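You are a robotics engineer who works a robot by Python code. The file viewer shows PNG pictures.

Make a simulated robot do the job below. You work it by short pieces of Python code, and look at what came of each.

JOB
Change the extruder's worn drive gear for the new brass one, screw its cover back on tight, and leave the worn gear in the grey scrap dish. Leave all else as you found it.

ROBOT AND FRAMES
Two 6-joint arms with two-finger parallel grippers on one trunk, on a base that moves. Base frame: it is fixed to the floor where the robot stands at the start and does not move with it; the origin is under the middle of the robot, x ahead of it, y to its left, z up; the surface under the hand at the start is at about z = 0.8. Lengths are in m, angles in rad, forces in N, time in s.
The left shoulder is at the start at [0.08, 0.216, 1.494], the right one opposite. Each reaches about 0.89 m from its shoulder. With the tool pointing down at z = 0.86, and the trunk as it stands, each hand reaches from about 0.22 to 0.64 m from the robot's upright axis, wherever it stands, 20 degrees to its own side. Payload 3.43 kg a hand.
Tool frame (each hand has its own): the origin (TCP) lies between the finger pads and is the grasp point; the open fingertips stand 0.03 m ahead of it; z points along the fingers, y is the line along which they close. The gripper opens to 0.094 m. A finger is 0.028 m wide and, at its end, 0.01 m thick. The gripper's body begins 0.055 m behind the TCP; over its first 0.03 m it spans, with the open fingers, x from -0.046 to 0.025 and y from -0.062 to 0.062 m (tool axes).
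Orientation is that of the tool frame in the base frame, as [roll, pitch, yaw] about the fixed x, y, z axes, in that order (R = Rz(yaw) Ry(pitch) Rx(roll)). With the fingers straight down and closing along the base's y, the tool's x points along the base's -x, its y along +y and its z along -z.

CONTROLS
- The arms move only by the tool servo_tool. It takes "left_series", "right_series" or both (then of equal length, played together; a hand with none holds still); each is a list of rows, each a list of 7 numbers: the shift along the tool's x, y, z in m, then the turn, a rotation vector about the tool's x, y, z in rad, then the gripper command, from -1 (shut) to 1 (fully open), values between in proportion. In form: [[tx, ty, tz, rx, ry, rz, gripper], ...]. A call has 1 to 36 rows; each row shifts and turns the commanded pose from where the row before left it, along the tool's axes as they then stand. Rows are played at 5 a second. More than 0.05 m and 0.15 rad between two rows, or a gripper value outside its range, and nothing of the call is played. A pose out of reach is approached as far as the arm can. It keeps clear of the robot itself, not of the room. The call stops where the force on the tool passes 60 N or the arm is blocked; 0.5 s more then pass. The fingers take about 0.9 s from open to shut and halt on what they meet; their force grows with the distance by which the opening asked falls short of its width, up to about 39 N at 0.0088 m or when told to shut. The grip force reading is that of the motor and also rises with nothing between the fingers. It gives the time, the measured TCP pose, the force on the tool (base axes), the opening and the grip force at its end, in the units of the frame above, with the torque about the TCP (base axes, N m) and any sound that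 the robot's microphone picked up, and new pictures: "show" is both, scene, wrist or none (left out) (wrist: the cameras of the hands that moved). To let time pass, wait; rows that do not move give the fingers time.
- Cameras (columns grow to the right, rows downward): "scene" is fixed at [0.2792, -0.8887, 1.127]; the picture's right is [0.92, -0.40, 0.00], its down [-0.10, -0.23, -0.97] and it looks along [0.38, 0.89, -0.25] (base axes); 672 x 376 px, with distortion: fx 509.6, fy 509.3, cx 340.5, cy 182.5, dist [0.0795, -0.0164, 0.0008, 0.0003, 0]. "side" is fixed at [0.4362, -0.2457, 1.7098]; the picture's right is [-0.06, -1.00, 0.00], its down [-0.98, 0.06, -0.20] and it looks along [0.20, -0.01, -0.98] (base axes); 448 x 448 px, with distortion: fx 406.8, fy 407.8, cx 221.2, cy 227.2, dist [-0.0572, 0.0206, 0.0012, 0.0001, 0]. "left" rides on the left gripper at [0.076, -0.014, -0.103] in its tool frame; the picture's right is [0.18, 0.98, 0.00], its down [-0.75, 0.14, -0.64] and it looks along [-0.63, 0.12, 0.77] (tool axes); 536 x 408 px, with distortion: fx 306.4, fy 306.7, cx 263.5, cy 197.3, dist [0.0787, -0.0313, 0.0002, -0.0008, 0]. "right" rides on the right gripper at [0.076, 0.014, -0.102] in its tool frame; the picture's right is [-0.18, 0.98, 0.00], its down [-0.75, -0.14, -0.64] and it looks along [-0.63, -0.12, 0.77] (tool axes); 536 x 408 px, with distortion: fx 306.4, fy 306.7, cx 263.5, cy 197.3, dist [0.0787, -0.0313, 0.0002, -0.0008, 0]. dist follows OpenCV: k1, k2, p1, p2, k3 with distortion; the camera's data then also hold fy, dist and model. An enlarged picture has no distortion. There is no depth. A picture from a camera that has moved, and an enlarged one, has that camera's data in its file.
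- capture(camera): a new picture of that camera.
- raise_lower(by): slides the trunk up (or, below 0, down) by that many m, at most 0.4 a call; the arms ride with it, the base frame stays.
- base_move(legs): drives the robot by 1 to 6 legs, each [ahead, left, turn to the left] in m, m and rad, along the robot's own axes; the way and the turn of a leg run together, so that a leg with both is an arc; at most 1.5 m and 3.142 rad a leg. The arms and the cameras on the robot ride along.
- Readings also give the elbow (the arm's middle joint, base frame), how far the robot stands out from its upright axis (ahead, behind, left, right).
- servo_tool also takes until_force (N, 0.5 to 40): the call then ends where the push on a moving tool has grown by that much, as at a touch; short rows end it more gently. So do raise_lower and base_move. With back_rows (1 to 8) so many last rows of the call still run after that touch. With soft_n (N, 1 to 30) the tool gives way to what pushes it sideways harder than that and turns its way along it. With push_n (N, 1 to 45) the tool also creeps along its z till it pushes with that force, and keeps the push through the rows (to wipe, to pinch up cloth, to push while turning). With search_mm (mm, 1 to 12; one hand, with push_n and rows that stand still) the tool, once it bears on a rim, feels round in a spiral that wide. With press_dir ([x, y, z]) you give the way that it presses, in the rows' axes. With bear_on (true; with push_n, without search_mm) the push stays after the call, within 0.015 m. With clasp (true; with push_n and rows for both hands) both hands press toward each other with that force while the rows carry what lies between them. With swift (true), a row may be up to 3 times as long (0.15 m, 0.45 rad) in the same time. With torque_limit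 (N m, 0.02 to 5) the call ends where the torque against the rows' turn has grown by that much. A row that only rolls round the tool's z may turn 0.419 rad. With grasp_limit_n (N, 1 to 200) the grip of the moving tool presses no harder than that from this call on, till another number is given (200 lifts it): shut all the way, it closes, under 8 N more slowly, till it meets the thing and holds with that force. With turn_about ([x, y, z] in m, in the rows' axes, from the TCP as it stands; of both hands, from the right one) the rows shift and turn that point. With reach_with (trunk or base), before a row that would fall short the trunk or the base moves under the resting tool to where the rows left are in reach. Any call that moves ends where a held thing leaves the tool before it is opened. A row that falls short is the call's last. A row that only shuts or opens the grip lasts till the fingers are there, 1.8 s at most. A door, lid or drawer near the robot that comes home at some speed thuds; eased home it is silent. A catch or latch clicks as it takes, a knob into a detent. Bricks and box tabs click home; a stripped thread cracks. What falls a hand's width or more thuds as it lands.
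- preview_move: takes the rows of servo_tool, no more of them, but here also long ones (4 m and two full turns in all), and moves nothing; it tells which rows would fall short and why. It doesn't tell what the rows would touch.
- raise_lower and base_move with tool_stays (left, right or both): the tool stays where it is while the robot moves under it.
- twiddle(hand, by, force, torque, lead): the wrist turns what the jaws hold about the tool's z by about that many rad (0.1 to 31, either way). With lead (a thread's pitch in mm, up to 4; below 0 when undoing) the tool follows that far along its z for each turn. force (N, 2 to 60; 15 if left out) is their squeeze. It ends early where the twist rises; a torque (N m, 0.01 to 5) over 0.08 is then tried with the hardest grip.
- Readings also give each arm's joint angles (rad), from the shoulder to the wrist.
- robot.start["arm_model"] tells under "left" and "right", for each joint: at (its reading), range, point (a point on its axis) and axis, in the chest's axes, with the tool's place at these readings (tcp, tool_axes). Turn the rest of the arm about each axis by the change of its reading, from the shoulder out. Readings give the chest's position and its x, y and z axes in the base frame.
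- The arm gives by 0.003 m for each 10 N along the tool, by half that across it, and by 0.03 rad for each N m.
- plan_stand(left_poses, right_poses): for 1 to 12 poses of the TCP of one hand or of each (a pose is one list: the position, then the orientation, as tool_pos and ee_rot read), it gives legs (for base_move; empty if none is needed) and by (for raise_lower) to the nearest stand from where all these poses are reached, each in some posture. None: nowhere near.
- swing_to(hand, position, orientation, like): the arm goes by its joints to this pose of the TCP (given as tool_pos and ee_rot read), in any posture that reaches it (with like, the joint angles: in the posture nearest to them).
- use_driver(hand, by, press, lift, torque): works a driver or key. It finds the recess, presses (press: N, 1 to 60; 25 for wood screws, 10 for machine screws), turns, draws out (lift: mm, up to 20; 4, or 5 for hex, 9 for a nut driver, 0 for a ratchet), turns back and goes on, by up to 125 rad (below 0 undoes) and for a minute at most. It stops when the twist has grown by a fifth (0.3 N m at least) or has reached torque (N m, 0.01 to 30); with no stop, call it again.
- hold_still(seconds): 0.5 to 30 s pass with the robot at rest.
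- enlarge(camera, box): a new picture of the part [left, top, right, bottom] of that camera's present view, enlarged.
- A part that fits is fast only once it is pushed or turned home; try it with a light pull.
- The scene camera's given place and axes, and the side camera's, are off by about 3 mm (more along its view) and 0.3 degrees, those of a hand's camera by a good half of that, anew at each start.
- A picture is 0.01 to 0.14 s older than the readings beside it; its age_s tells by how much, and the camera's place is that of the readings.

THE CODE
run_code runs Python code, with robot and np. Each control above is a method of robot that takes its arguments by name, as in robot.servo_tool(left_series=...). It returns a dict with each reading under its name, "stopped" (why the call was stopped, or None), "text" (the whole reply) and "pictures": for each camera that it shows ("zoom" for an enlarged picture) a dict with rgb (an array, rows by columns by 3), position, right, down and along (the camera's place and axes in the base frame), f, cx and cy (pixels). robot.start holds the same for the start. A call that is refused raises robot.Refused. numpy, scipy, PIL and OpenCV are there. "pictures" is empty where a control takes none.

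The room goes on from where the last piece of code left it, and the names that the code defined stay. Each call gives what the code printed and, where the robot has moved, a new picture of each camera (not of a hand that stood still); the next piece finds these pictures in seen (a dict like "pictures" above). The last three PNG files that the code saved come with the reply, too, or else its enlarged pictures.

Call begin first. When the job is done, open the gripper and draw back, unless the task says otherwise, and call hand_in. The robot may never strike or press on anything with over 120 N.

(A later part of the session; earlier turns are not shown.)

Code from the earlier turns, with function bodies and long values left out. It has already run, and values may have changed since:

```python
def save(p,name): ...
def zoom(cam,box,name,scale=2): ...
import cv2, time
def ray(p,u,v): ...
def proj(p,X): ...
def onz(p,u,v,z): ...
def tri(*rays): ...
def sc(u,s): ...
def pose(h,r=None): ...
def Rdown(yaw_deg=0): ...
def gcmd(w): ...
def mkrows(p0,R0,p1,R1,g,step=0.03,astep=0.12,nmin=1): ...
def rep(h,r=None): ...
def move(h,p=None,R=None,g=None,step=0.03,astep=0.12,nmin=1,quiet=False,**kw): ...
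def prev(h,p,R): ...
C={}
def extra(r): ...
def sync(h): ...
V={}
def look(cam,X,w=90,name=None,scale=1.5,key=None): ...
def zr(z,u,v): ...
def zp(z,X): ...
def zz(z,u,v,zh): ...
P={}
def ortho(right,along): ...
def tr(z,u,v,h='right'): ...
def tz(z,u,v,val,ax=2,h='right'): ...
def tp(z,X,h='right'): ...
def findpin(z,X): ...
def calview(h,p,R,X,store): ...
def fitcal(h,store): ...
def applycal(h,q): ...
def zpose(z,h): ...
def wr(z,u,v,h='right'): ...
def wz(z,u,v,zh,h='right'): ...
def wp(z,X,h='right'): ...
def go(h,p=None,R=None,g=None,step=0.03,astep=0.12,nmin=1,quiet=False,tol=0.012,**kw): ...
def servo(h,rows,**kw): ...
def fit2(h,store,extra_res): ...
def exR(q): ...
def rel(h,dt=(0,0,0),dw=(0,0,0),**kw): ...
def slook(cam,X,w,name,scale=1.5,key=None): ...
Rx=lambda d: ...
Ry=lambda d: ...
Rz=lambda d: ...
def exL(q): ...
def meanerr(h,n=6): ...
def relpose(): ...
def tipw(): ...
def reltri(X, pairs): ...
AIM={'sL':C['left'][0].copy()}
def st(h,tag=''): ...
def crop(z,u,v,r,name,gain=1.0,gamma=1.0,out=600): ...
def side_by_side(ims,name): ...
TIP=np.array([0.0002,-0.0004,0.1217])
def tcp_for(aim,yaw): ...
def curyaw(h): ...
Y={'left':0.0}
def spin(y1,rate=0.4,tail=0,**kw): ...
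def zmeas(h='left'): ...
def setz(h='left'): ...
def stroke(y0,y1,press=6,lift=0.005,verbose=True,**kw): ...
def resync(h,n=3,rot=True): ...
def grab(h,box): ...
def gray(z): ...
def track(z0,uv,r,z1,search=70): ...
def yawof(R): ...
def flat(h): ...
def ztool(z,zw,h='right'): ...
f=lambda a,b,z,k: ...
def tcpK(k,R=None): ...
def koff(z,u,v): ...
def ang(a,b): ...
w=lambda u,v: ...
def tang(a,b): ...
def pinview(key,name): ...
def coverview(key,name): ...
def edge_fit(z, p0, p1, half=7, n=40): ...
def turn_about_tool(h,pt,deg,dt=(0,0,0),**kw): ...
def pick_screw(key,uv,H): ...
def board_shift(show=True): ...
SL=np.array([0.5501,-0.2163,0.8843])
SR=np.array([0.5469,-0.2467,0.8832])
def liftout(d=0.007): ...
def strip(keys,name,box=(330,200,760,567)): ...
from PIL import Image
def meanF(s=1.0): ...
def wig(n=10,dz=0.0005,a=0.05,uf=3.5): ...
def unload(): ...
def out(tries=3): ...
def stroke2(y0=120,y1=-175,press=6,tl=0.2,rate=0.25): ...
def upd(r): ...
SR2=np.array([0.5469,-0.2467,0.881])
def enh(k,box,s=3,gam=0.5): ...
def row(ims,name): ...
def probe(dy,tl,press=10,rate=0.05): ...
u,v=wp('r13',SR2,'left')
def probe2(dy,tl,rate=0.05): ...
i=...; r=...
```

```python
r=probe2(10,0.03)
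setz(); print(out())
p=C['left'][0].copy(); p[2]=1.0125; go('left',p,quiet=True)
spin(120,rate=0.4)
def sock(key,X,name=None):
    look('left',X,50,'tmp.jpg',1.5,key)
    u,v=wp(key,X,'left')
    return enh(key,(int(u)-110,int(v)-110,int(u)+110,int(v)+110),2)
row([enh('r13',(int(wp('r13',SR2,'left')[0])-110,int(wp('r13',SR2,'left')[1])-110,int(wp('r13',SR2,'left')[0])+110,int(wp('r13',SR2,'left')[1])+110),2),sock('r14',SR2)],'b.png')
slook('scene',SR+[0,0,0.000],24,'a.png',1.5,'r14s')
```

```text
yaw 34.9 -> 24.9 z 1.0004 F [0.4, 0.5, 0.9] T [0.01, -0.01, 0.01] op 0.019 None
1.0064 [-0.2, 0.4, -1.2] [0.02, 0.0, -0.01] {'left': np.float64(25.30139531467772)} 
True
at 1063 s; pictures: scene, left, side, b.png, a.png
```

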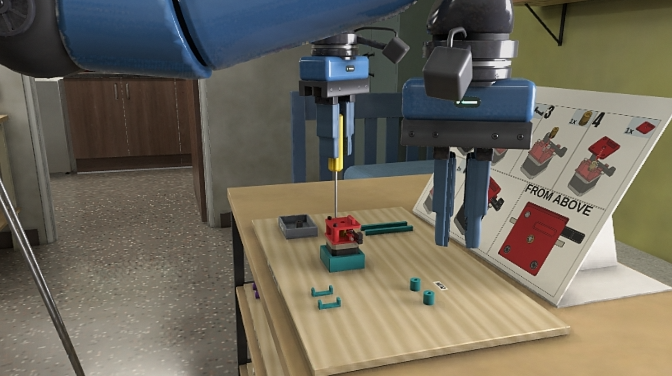

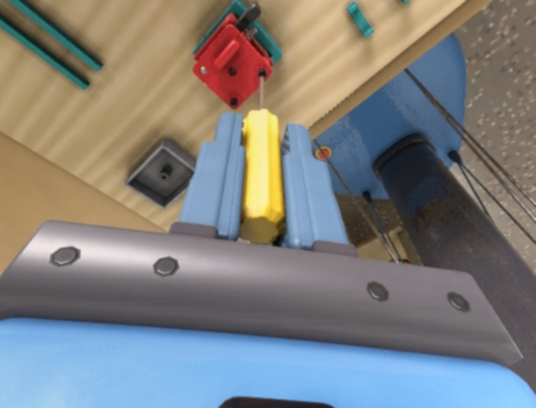

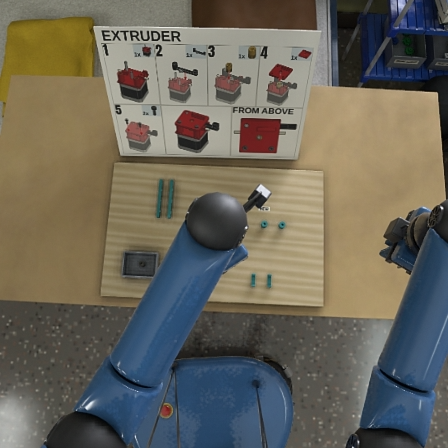

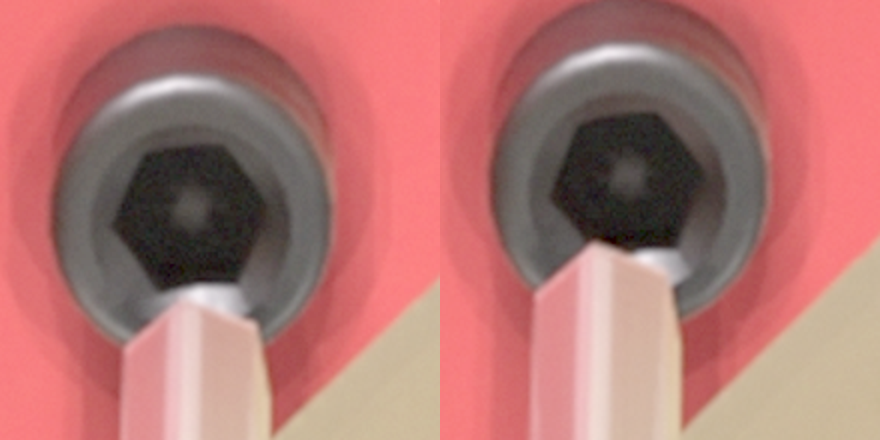

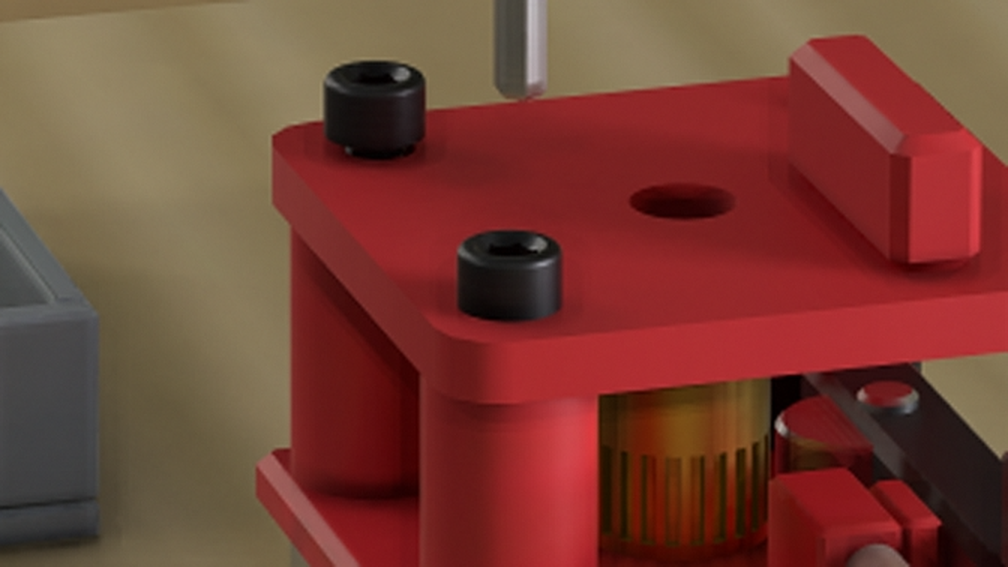

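```python
r=servo('left',[[0,0,0.0008,0,0,0,-1]]*20,until_force=3); print('touch',zmeas(),r['left_wrist_force']); setz()
slook('scene',SR+[0,0,0.030],100,'tmp.jpg',1.5,'d0')
r=probe(30,0.1,press=12)
slook('scene',SR+[0,0,0.030],100,'tmp.jpg',1.5,'d1')
r=servo('left',[[0,0,0,0,0,0,-1]]*6,push_n=20); print(zmeas(),r['left_wrist_force'],r['left_torque']); setz()
slook('scene',SR+[0,0,0.030],100,'tmp.jpg',1.5,'d2')
ks=['d0','d1','d2']
for i in range(6):
    r=probe(12,0.06,press=20,rate=0.04)
    if i in (2,5) or r['stopped']:
        slook('scene',SR+[0,0,0.030],100,'tmp.jpg',1.5,'e%d'%i); ks.append('e%d'%i)
    if r['stopped']: break
strip(ks,'a.png',(400,0,620,567))
```

```text
touch 1.0008 [-0.4, 0.7, 0.9]
yaw 120.0 -> 90.0 z 1.0016 F [0.2, 0.1, 11.8] T [0.07, 0.17, 0.01] op 0.019 None
1.0015 [-1.9, 1.4, 19.5] [0.28, 0.23, -0.02]
yaw 90.0 -> 88.3 z 0.9999 F [-0.9, 0.6, 3.1] T [0.14, 0.21, -0.02] op 0.019 stopped in row 3 (left hand): the torque grew by the amount asked; the commanded pose is now the measured one
at 1072 s; pictures: scene, left, side, a.png
```

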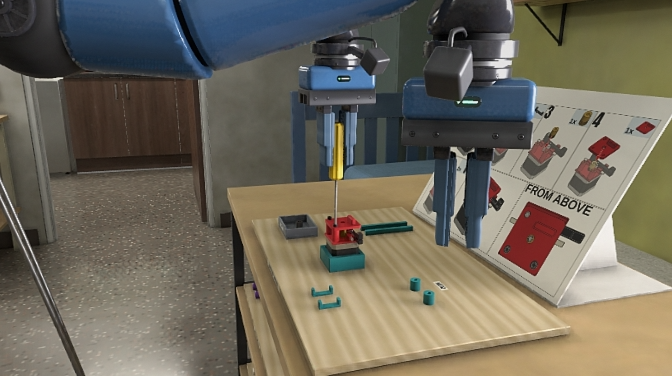

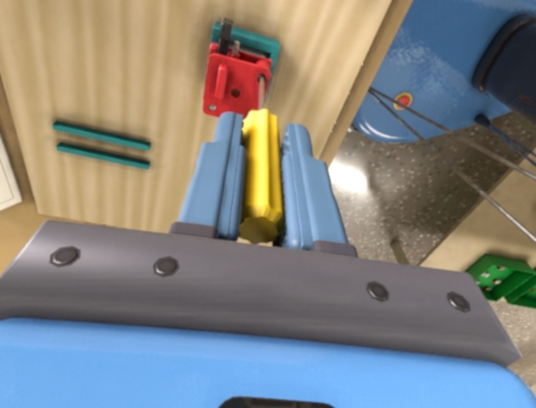

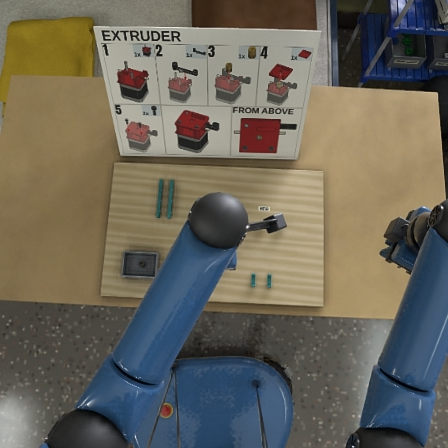

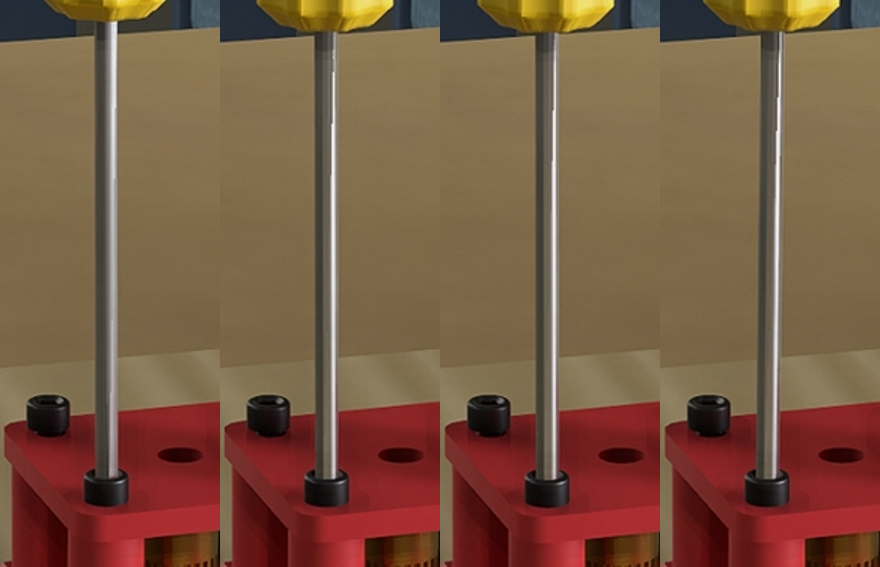

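```python
for i in range(3):
    r=probe(9.5,0.08,press=6,rate=0.04)
unload()
r=servo('left',[[0,0,-0.0007,0,0,0,-1]]*10,until_force=3); print(zmeas(),r['left_wrist_force'],r['left_torque'],extra(r)); setz()
if r['stopped']: print(out())
p=C['left'][0].copy(); p[2]=1.0125; go('left',p,quiet=True)
spin(120,rate=0.4)
u,v=wp('r14',SR2,'left')
row([enh('r14',(int(u)-110,int(v)-110,int(u)+110,int(v)+110),2),sock('r15',SR2)],'b.png')
slook('scene',SR+[0,0,0.000],24,'a.png',1.5,'r15s')
Image.fromarray(np.array(V['r15']['rgb']).astype('uint8')).resize((804,612)).save('c.png')
print(V['r14']['cx'],V['r14']['cy'],V['r15']['cx'],V['r15']['cy'])
```

```text
yaw 88.3 -> 78.8 z 0.9999 F [-1.3, 1.2, 5.2] T [0.14, 0.23, 0.03] op 0.019 None
yaw 78.8 -> 69.3 z 1.001 F [-1.9, 1.5, 4.7] T [0.08, 0.16, 0.01] op 0.019 None
yaw 69.3 -> 59.8 z 1.0012 F [-1.2, 0.2, 5.9] T [0.1, 0.24, 0.0] op 0.019 None
  unloaded F [-0.7, -0.3, 1.1] T [-0.1, 0.16, 0.0] z 1.0017
1.0025 [-0.6, -0.4, -1.8] [0.06, 0.07, -0.03] stopped in row 6 (left hand): the force on the tool changed by as much as was asked; the commanded pose now lies on the row's line, as far along as the tool got
1.0084 [0.2, 0.1, -1.7] [0.02, -0.01, 0.0] {'left': np.float64(59.85075036106637)} 
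True
230.0 1497.4 251.3 1489.1
at 1085 s; pictures: scene, left, side, b.png, a.png, c.png
```

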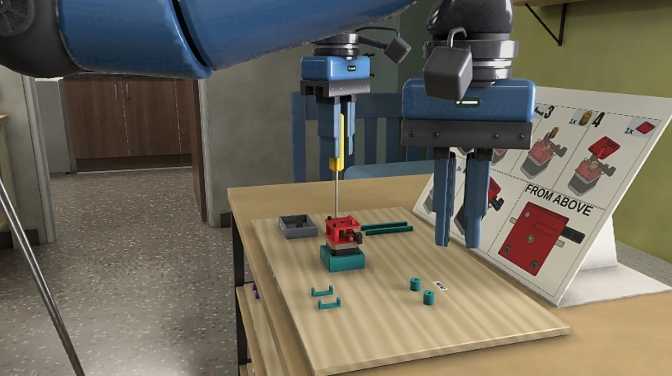

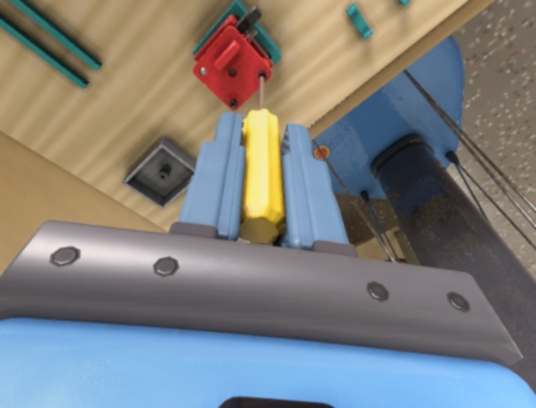

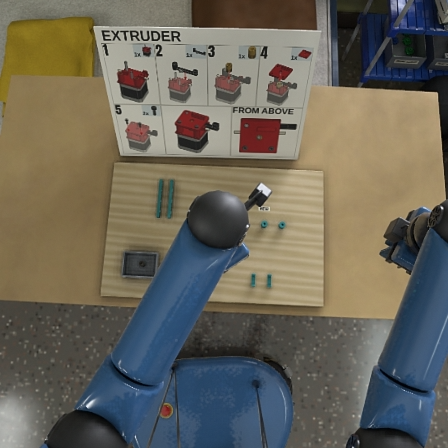

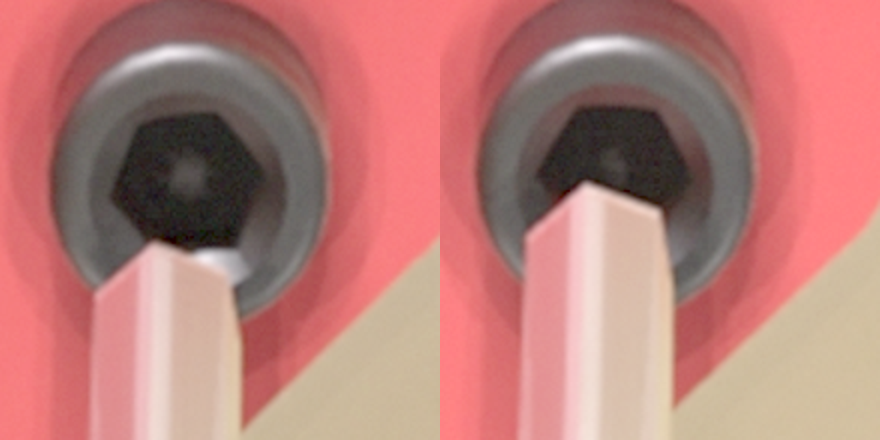

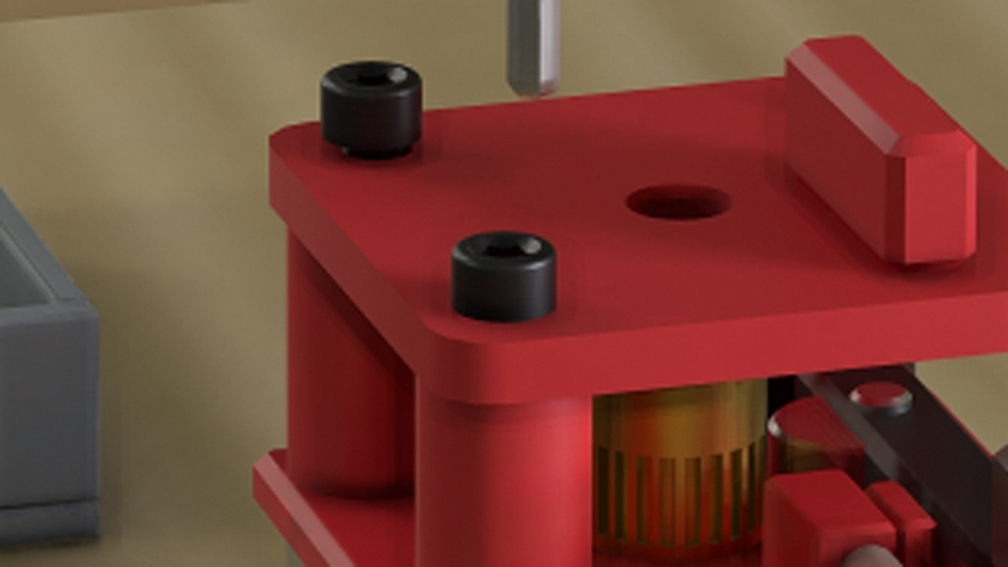

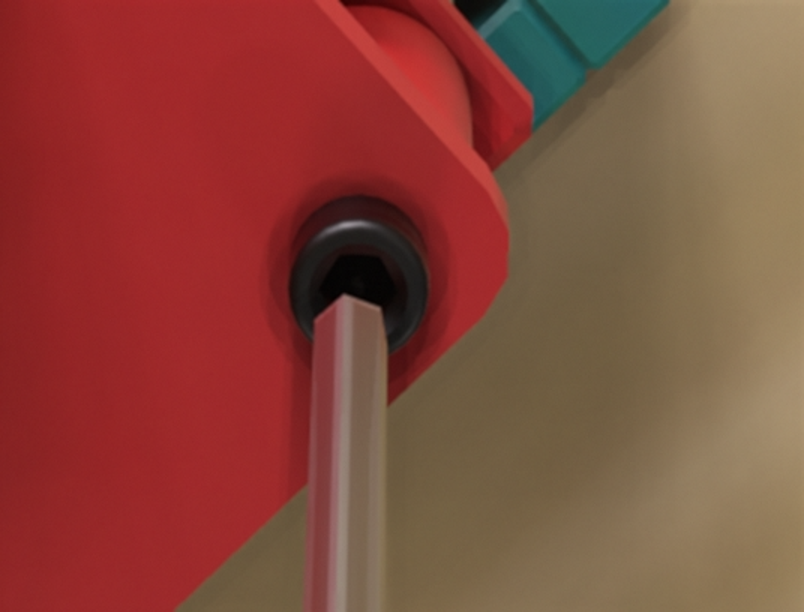

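```python
spin(80,rate=0.3)
p=C['left'][0].copy(); p[2]=1.005; p[0]-=0.001; go('left',p,step=0.002)
slook('scene',SR+[0,0,0.030],100,'c.png',1.5,'f0')
slook('scene',SR+[0,0,0.000],24,'a.png',1.5,'r16s')
look('left',SR,50,'b.png',1.5,'r16')
```

```text
left t 1087.9 pos [ 0.5486 -0.2456  1.0055] err [-0.7  0.4  0.5] mrad [-2. -2.  2.] F [-0.7 -0.1 -0.9] op 0.019 gf 38.9
at 1088 s; pictures: scene, left, side, c.png, a.png, b.png
```

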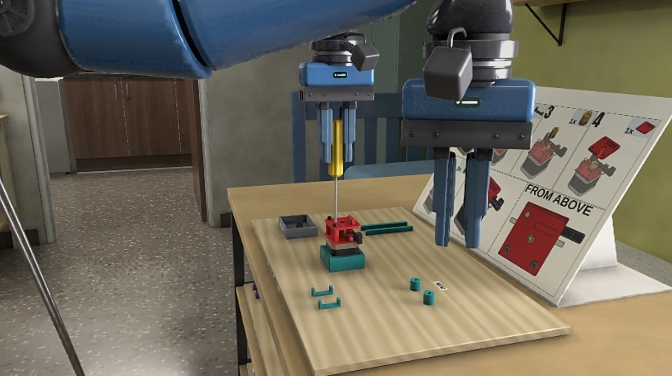

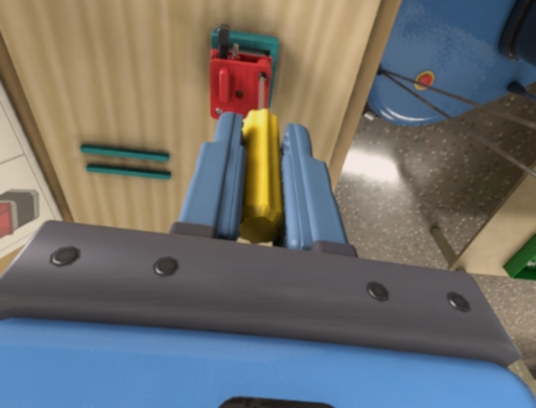

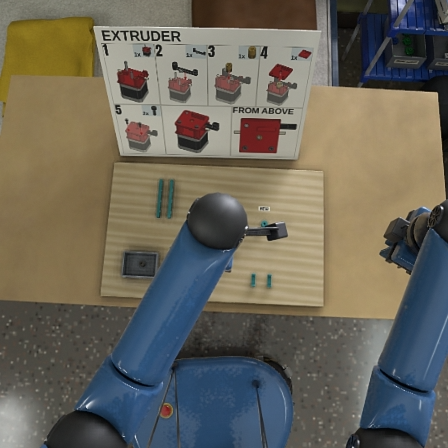

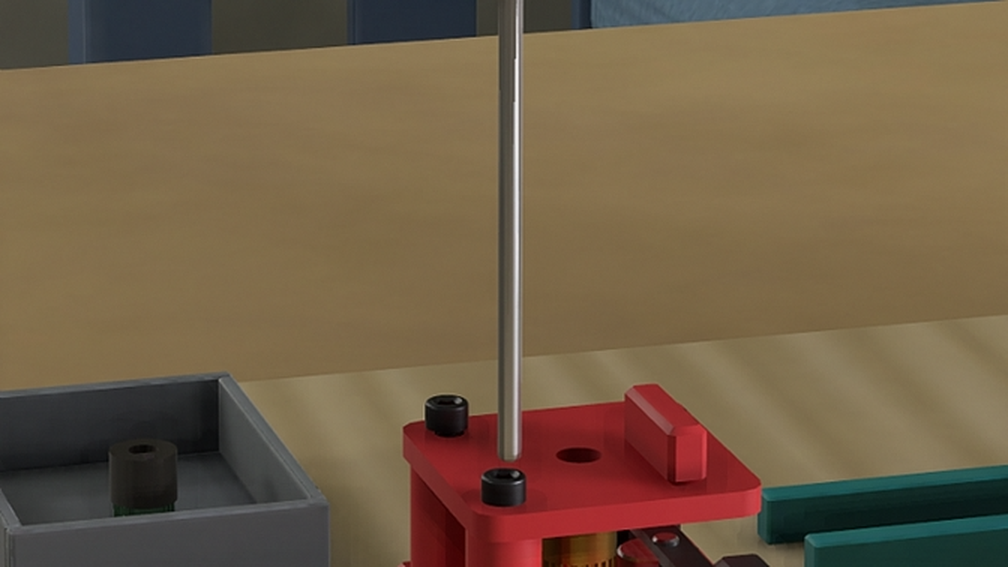

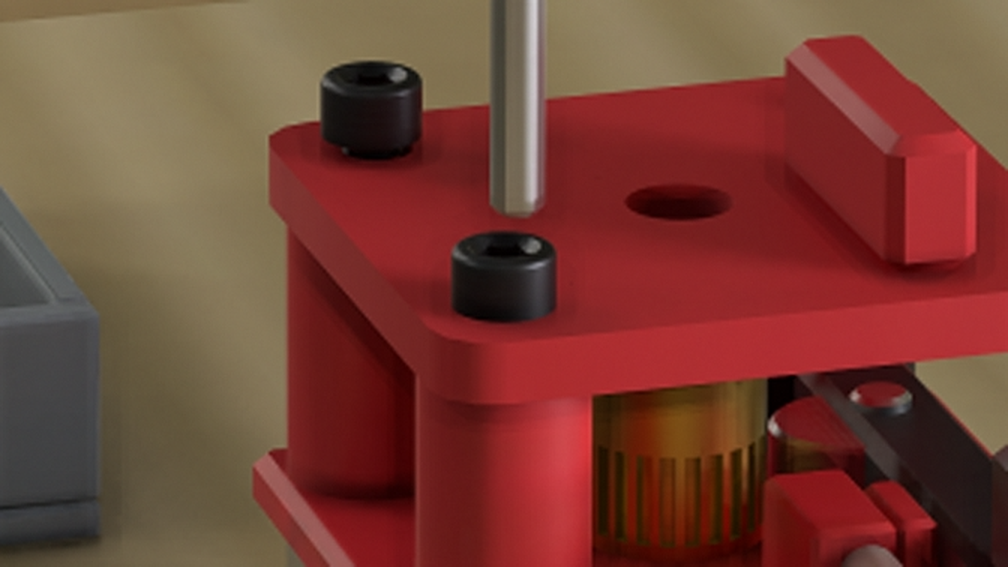

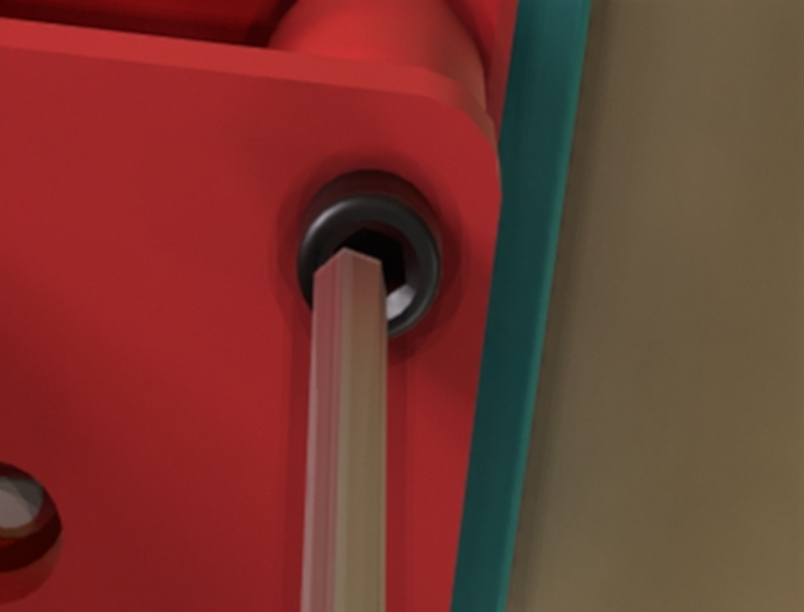

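```python
off,res=reltri(SR2,[(wr('r16',370,267,'left'),wr('r16',348,273,'left')),(zr('r16s',504,247),zr('r16s',518,212))])
print(off*1000,res)
rel('left',dw=[-0.9*off[0],-0.9*off[1],0],nmin=3)
slook('scene',SR+[0,0,0.034],110,'tmp.jpg',1.5,'f1')
look('left',SR,50,'b.png',1.5,'r17')
r=servo('left',[[0,0,0.0006,0,0,0,-1]]*16,until_force=3); print('touch',zmeas(),r['left_wrist_force'],r['left_torque']); setz()
slook('scene',SR+[0,0,0.034],110,'tmp.jpg',1.5,'f2')
r=servo('left',[[0,0,0,0,0,0,-1]]*8,push_n=10); print(zmeas(),r['left_wrist_force'],r['left_torque']); setz()
slook('scene',SR+[0,0,0.034],110,'tmp.jpg',1.5,'f3')
strip(['f1','f2','f3'],'a.png',(400,0,620,567))
im=Image.open('a.png'); im.resize((im.width*2,im.height*2),Image.BICUBIC).save('a.png')
```

```text
[ 0.8698 -0.4358  2.2707] [0.0001 0.0001]
left t 1088.9 pos [ 0.5471 -0.2458  1.0045] err [-1.4 -0.2 -0.5] mrad [-2. -2.  2.] F [-0.3 -0.3 -1. ] op 0.019 gf 39.2 
touch 1.001 [-0.1, 0.5, 0.2] [0.03, 0.06, 0.01]
1.0009 [-1.3, 0.2, 10.2] [0.04, 0.21, 0.01]
at 1093 s; pictures: scene, left, side, b.png, a.png
```

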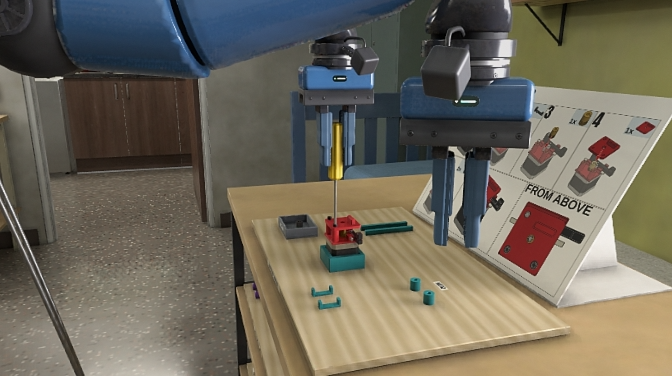

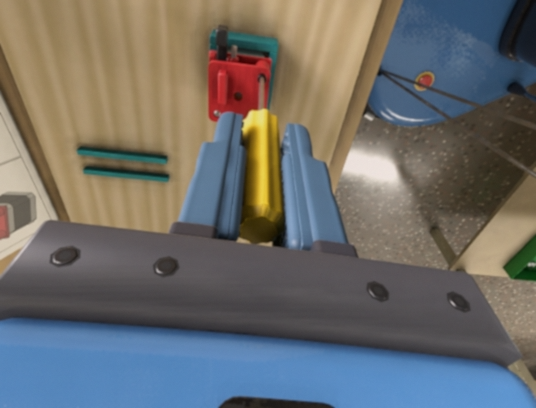

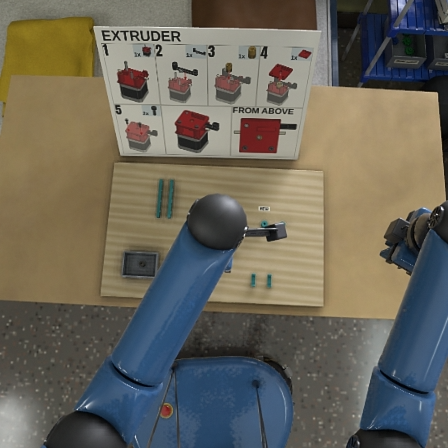

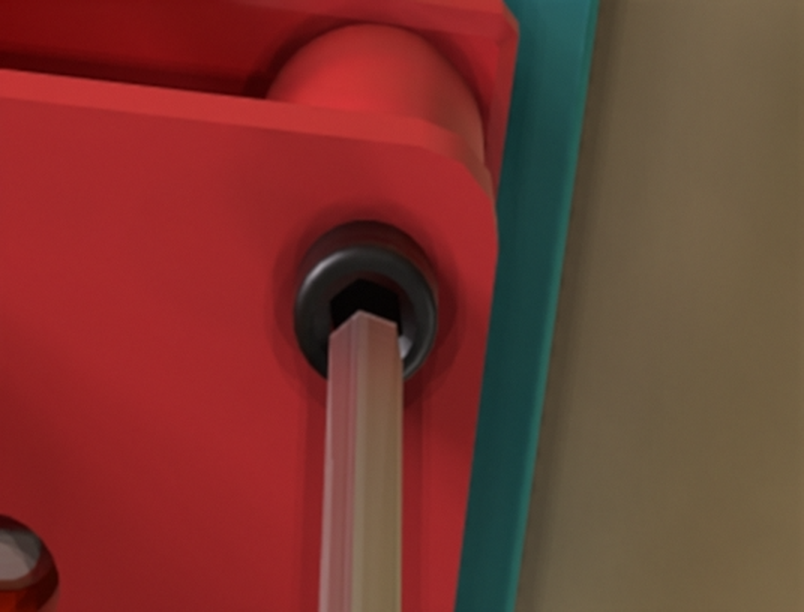

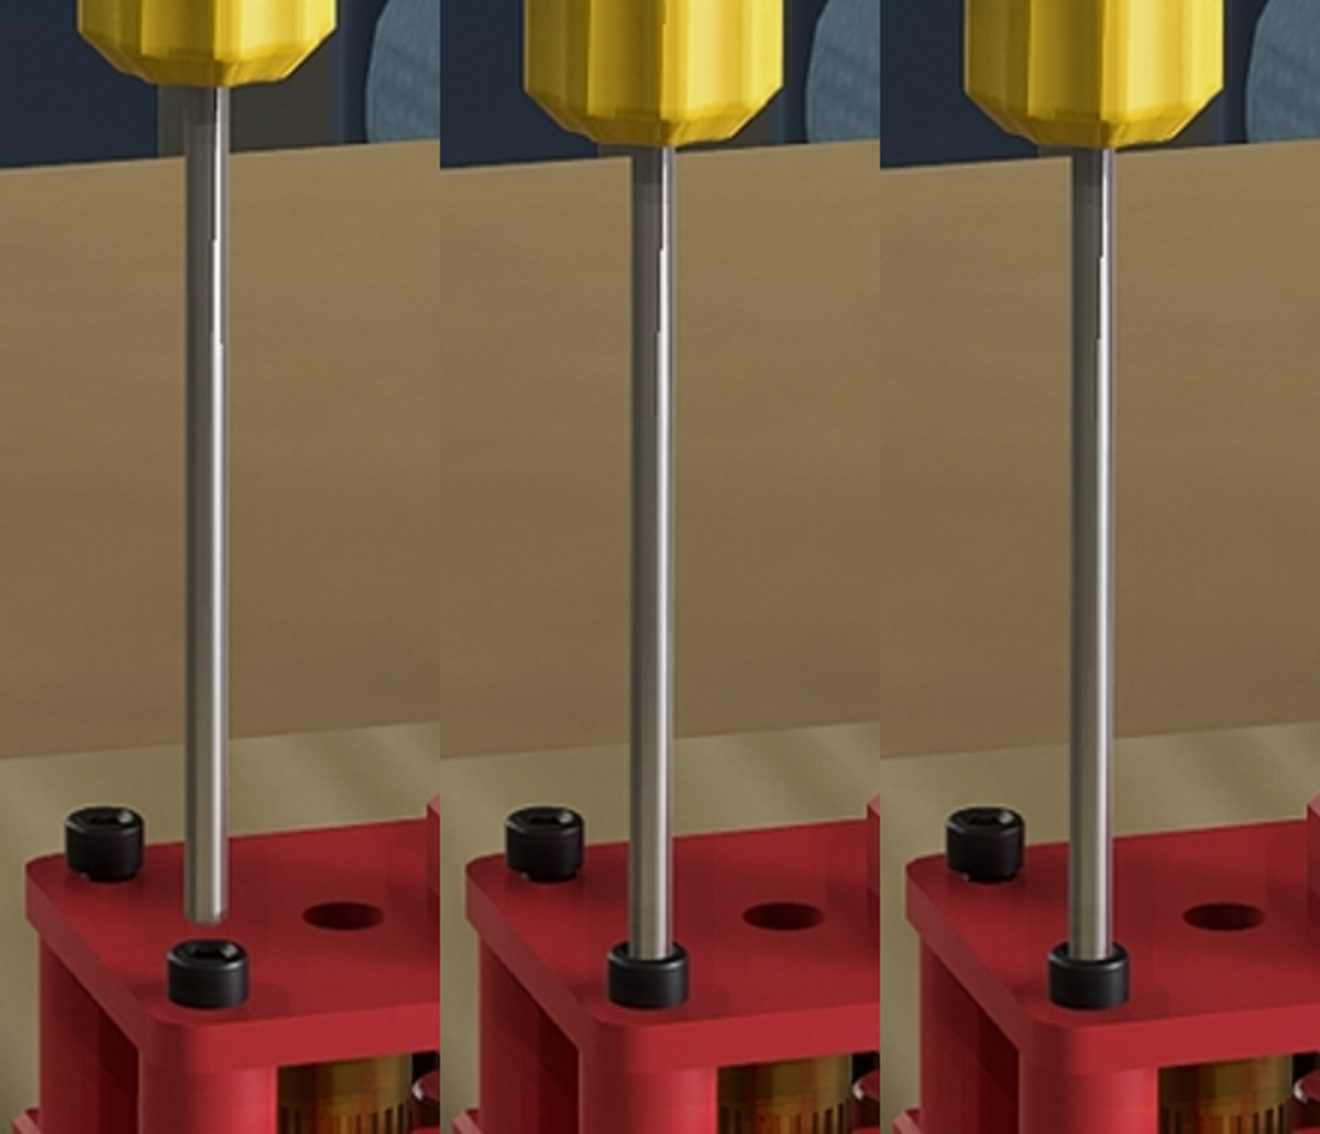

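```python
def zat(k,u,v,X=SR2):
    o,d=zr(k,u,v); t=((X[:2]-o[:2])@d[:2])/(d[:2]@d[:2]); return o[2]+t*d[2]
print('d1',zat('d1',506,31),'d0',zat('d0',506,22),'f1',zat('f1',505,43.5),'f2',zat('f2',505,73.5),'f3',zat('f3',506,75))
```

```text
d1 0.9504954810771917 d0 0.9517904111635985 f1 0.955298920240669 f2 0.9505336390054673 f3 0.9502945518405206
at 1093 s; pictures: none, as the robot has not moved
```

```python
def tzm(n=8):
    a=[]
    for i in range(n):
        r=robot.capture(camera='side'); upd(r)
        if 'left_torque' not in r: r=upd(robot.hold_still(seconds=0.5))
        a.append(list(r['left_torque'])+list(r['left_wrist_force']))
    a=np.array(a); return a.mean(0),a[:,2].std()
m,s=tzm(); print('start',m.round(3),round(s,3))
for i in range(14):
    y0=Y['left']; r=spin(y0-5,rate=0.03,tail=0,push_n=10,torque_limit=0.15); setz()
    m,s=tzm(); print('yaw %.1f'%Y['left'],'first',r['left_torque'][2],'mean',m.round(3),round(s,3),r['stopped'])
    if r['stopped']: break
```

```text
start [ 0.045  0.196 -0.019 -1.888  0.275 10.5  ] 0.018
yaw 75.0 first 0.03 mean [ 0.02   0.17   0.012 -1.562  0.075 10.812] 0.021 None
yaw 70.0 first 0.03 mean [ 0.016  0.185  0.024 -1.75   0.262  8.25 ] 0.014 None
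yaw 65.0 first 0.08 mean [ 0.165  0.189  0.011 -1.6    0.938  9.812] 0.033 None
yaw 60.0 first 0.04 mean [ 0.021  0.2    0.014 -1.762  0.325 10.337] 0.017 None
yaw 55.0 first 0.04 mean [ 0.022  0.195  0.008 -1.625 -0.075  8.237] 0.013 None
yaw 50.0 first -0.02 mean [ 0.048  0.208  0.006 -1.938  0.288 10.087] 0.018 None
yaw 45.0 first 0.02 mean [ 0.038  0.195  0.008 -1.612  0.312 10.25 ] 0.018 None
yaw 40.0 first 0.01 mean [ 0.001  0.158  0.017 -1.138 -0.025  8.75 ] 0.018 None
yaw 35.0 first 0.03 mean [ 0.048  0.206  0.008 -1.85  -0.012 10.2  ] 0.019 None
yaw 30.0 first 0.02 mean [ 0.022  0.185 -0.    -1.437 -0.262  8.462] 0.029 None
yaw 25.0 first -0.03 mean [ 0.036  0.232  0.005 -1.988  0.3   10.3  ] 0.023 None
yaw 20.0 first 0.03 mean [ 0.055  0.182  0.008 -1.6    0.888 10.362] 0.013 None
yaw 15.0 first 0.01 mean [ 0.049  0.214  0.024 -2.075  0.075 10.375] 0.023 None
yaw 10.0 first 0.0 mean [ 0.03   0.191  0.011 -1.775  0.462 10.1  ] 0.032 None
at 1170 s; pictures: scene, left, side
```

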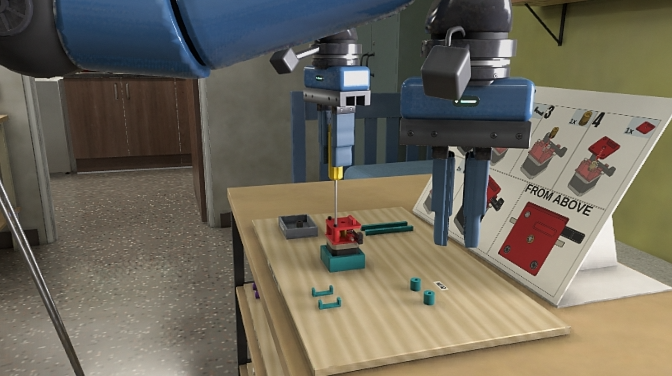

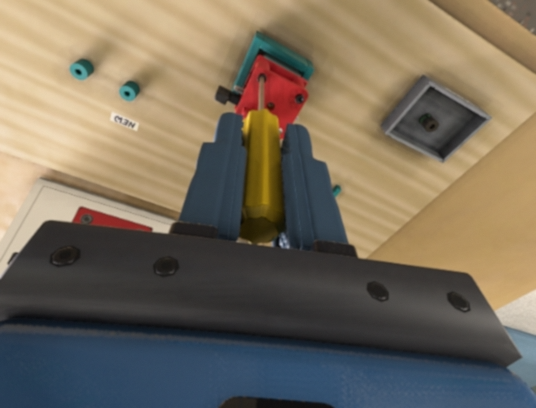

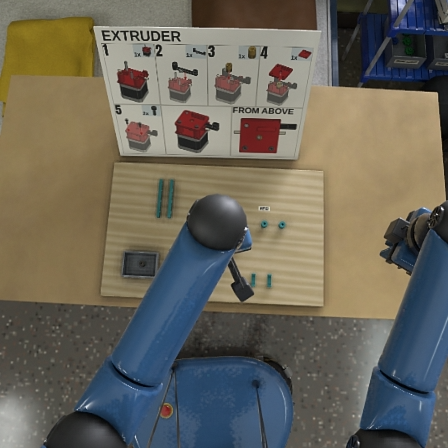

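```python
r=probe(25,0.1,press=6,rate=0.04)
servo('left',[[0,0,0,0,0,0,-1]]*3)
r=servo('left',[[0,0,-0.0005,0,0,0,-1]]*3); print(zmeas(),r['left_wrist_force'],r['left_torque']); 
for i in range(8):
    r=servo('left',[[0,0,-0.0004,0,0,0,-1]]*2); print(zmeas(),r['left_wrist_force'],r['left_torque'])
    if r['left_wrist_force'][2]<-3.2: print('sticks'); out(); break
setz()
p=C['left'][0].copy(); p[2]=1.0135; go('left',p,quiet=True)
spin(120,rate=0.4)
u,v=wp('r15',SR2,'left')
row([enh('r15',(int(u)-110,int(v)-110,int(u)+110,int(v)+110),2),sock('r18',SR2)],'b.png')
slook('scene',SR+[0,0,0.000],24,'a.png',1.5,'r18s')
```

```text
yaw 10.0 -> -15.0 z 0.9992 F [-1.8, 0.0, 5.3] T [-0.02, 0.17, 0.04] op 0.019 None
1.0019 [-1.2, 0.9, 3.8] [0.08, 0.12, 0.01]
1.0019 [-0.4, -0.3, 1.8] [-0.01, -0.06, 0.01]
1.001 [1.3, -1.0, 1.0] [-0.05, -0.08, 0.01]
1.001 [0.9, 0.3, 0.2] [-0.04, -0.08, -0.02]
1.0021 [-0.4, -0.4, -2.0] [-0.02, 0.01, -0.03]
1.0022 [0.4, 0.8, -2.0] [0.05, -0.02, 0.0]
1.0024 [0.8, 1.2, -3.6] [0.11, -0.07, -0.02]
sticks
1.009 [-0.1, -0.3, -0.7] [0.0, 0.02, -0.01] {'left': np.float64(-14.816267663783668)}
at 1183 s; pictures: scene, left, side, b.png, a.png
```

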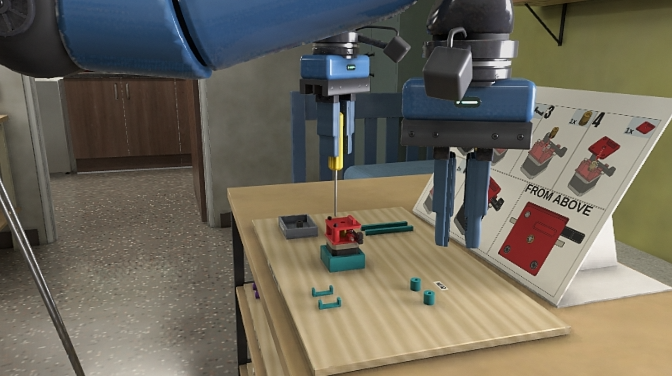

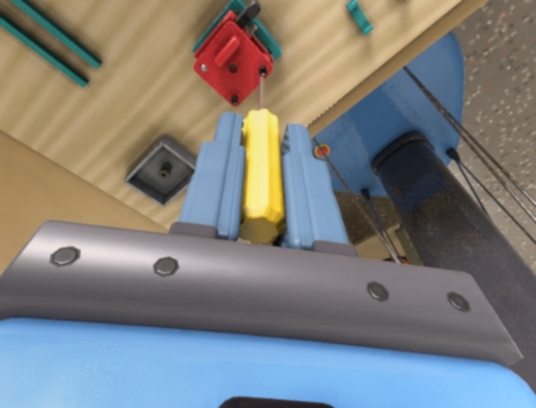

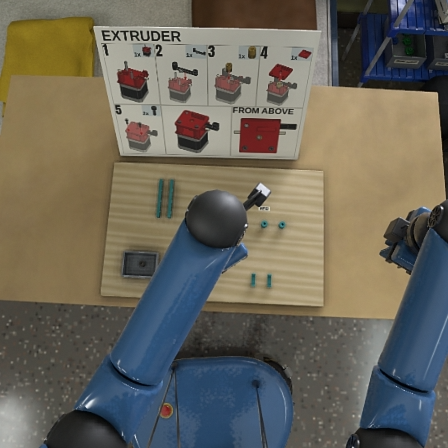

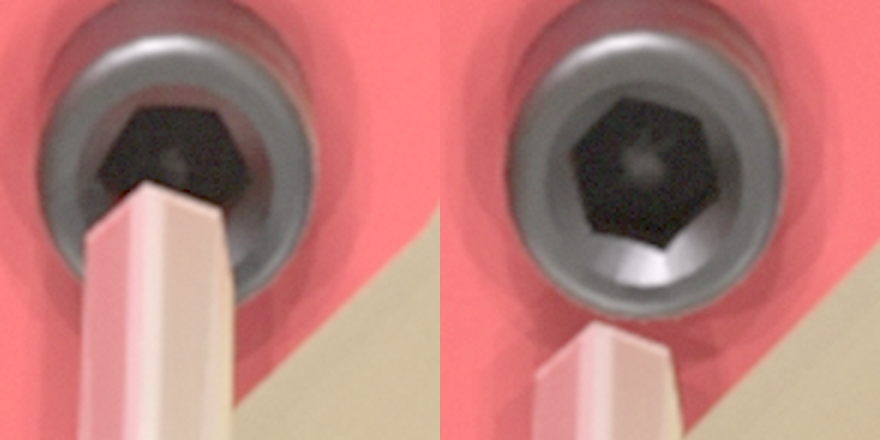

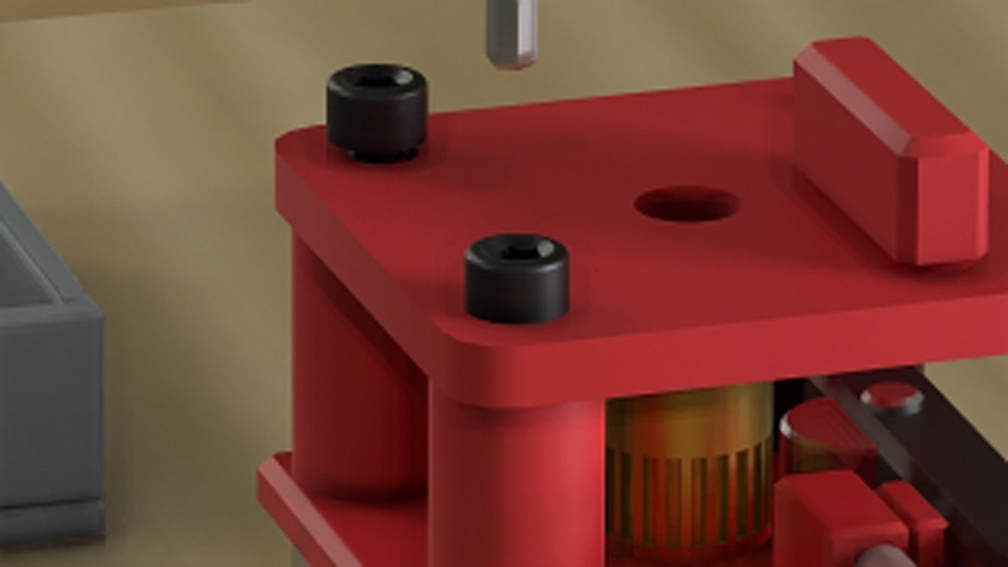

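```python
for k in ['t1s','t2s','t3s','t8s','t9s','t10s','t11s','t12s','s1s']:
    z=V[k]; print(k,z['f'],z['cx'],z['cy'])
def warp(k,X,f=16000,W=900,H=800):
    z=V[k]; u,v=zp(z,X) if False else proj(z,X)
    s=f/z['f']; M=np.array([[s,0,W/2-s*u],[0,s,H/2-s*v]])
    return Image.fromarray(cv2.warpAffine(np.array(z['rgb']).astype('uint8'),M,(W,H),flags=cv2.INTER_CUBIC))
slook('scene',P['hole'],80,'tmp.jpg',1.5,'n80')
Xc=np.array([0.5469,-0.2467,0.877])
row([warp('t9s',Xc,W=700),warp('n80',Xc,W=700)],'a.png')
```

```text
t1s 3053.4 500.2 254.5
t2s 4279.6 432.4 -63.2
t3s 4279.6 432.4 -63.2
t8s 4272.6 432.2 -87.8
t9s 4272.6 432.2 -87.8
t10s 4272.6 432.2 -87.8
t11s 4272.6 432.2 -87.8
t12s 4279.6 432.4 -130.5
s1s 4279.6 432.4 -105.1
at 1183 s; pictures: a.png
```

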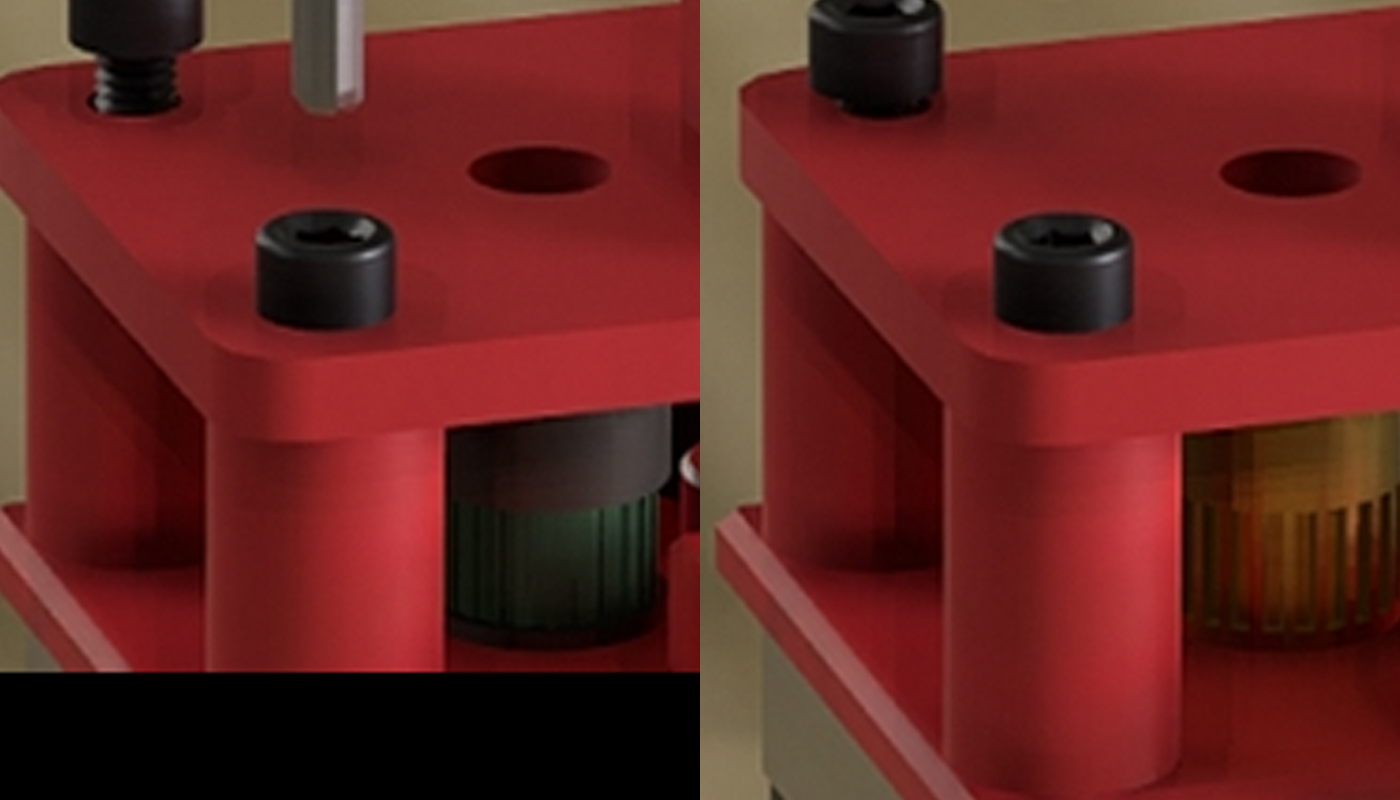

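```python
AIM['R2tip']=C['left'][0]+C['left'][1]@TIP
SL2=np.array([0.5506,-0.2163,0.8818])
go('left',C['left'][0]+[SL[0]-SR[0]+0.0003,SL[1]-SR[1],0],step=0.01)
p=C['left'][0].copy(); p[2]=1.0055; go('left',p,step=0.002)
look('left',SL2,50,'a.png',1.5,'l1')
slook('scene',SL2,40,'b.png',1.5,'l1s')
```

```text
left t 1184.2 pos [ 0.5513 -0.2158  1.0151] err [-0.7 -0.3  1.6] mrad [-2.  3. -7.] F [ 0.4 -0.1 -0.3] op 0.019 gf 38.3 
left t 1185.5 pos [ 0.5518 -0.2158  1.0062] err [-0.2 -0.3  0.7] mrad [-2.  3. -7.] F [-0.2 -0.7 -0.2] op 0.019 gf 38.6
at 1186 s; pictures: scene, left, side, a.png, b.png
```

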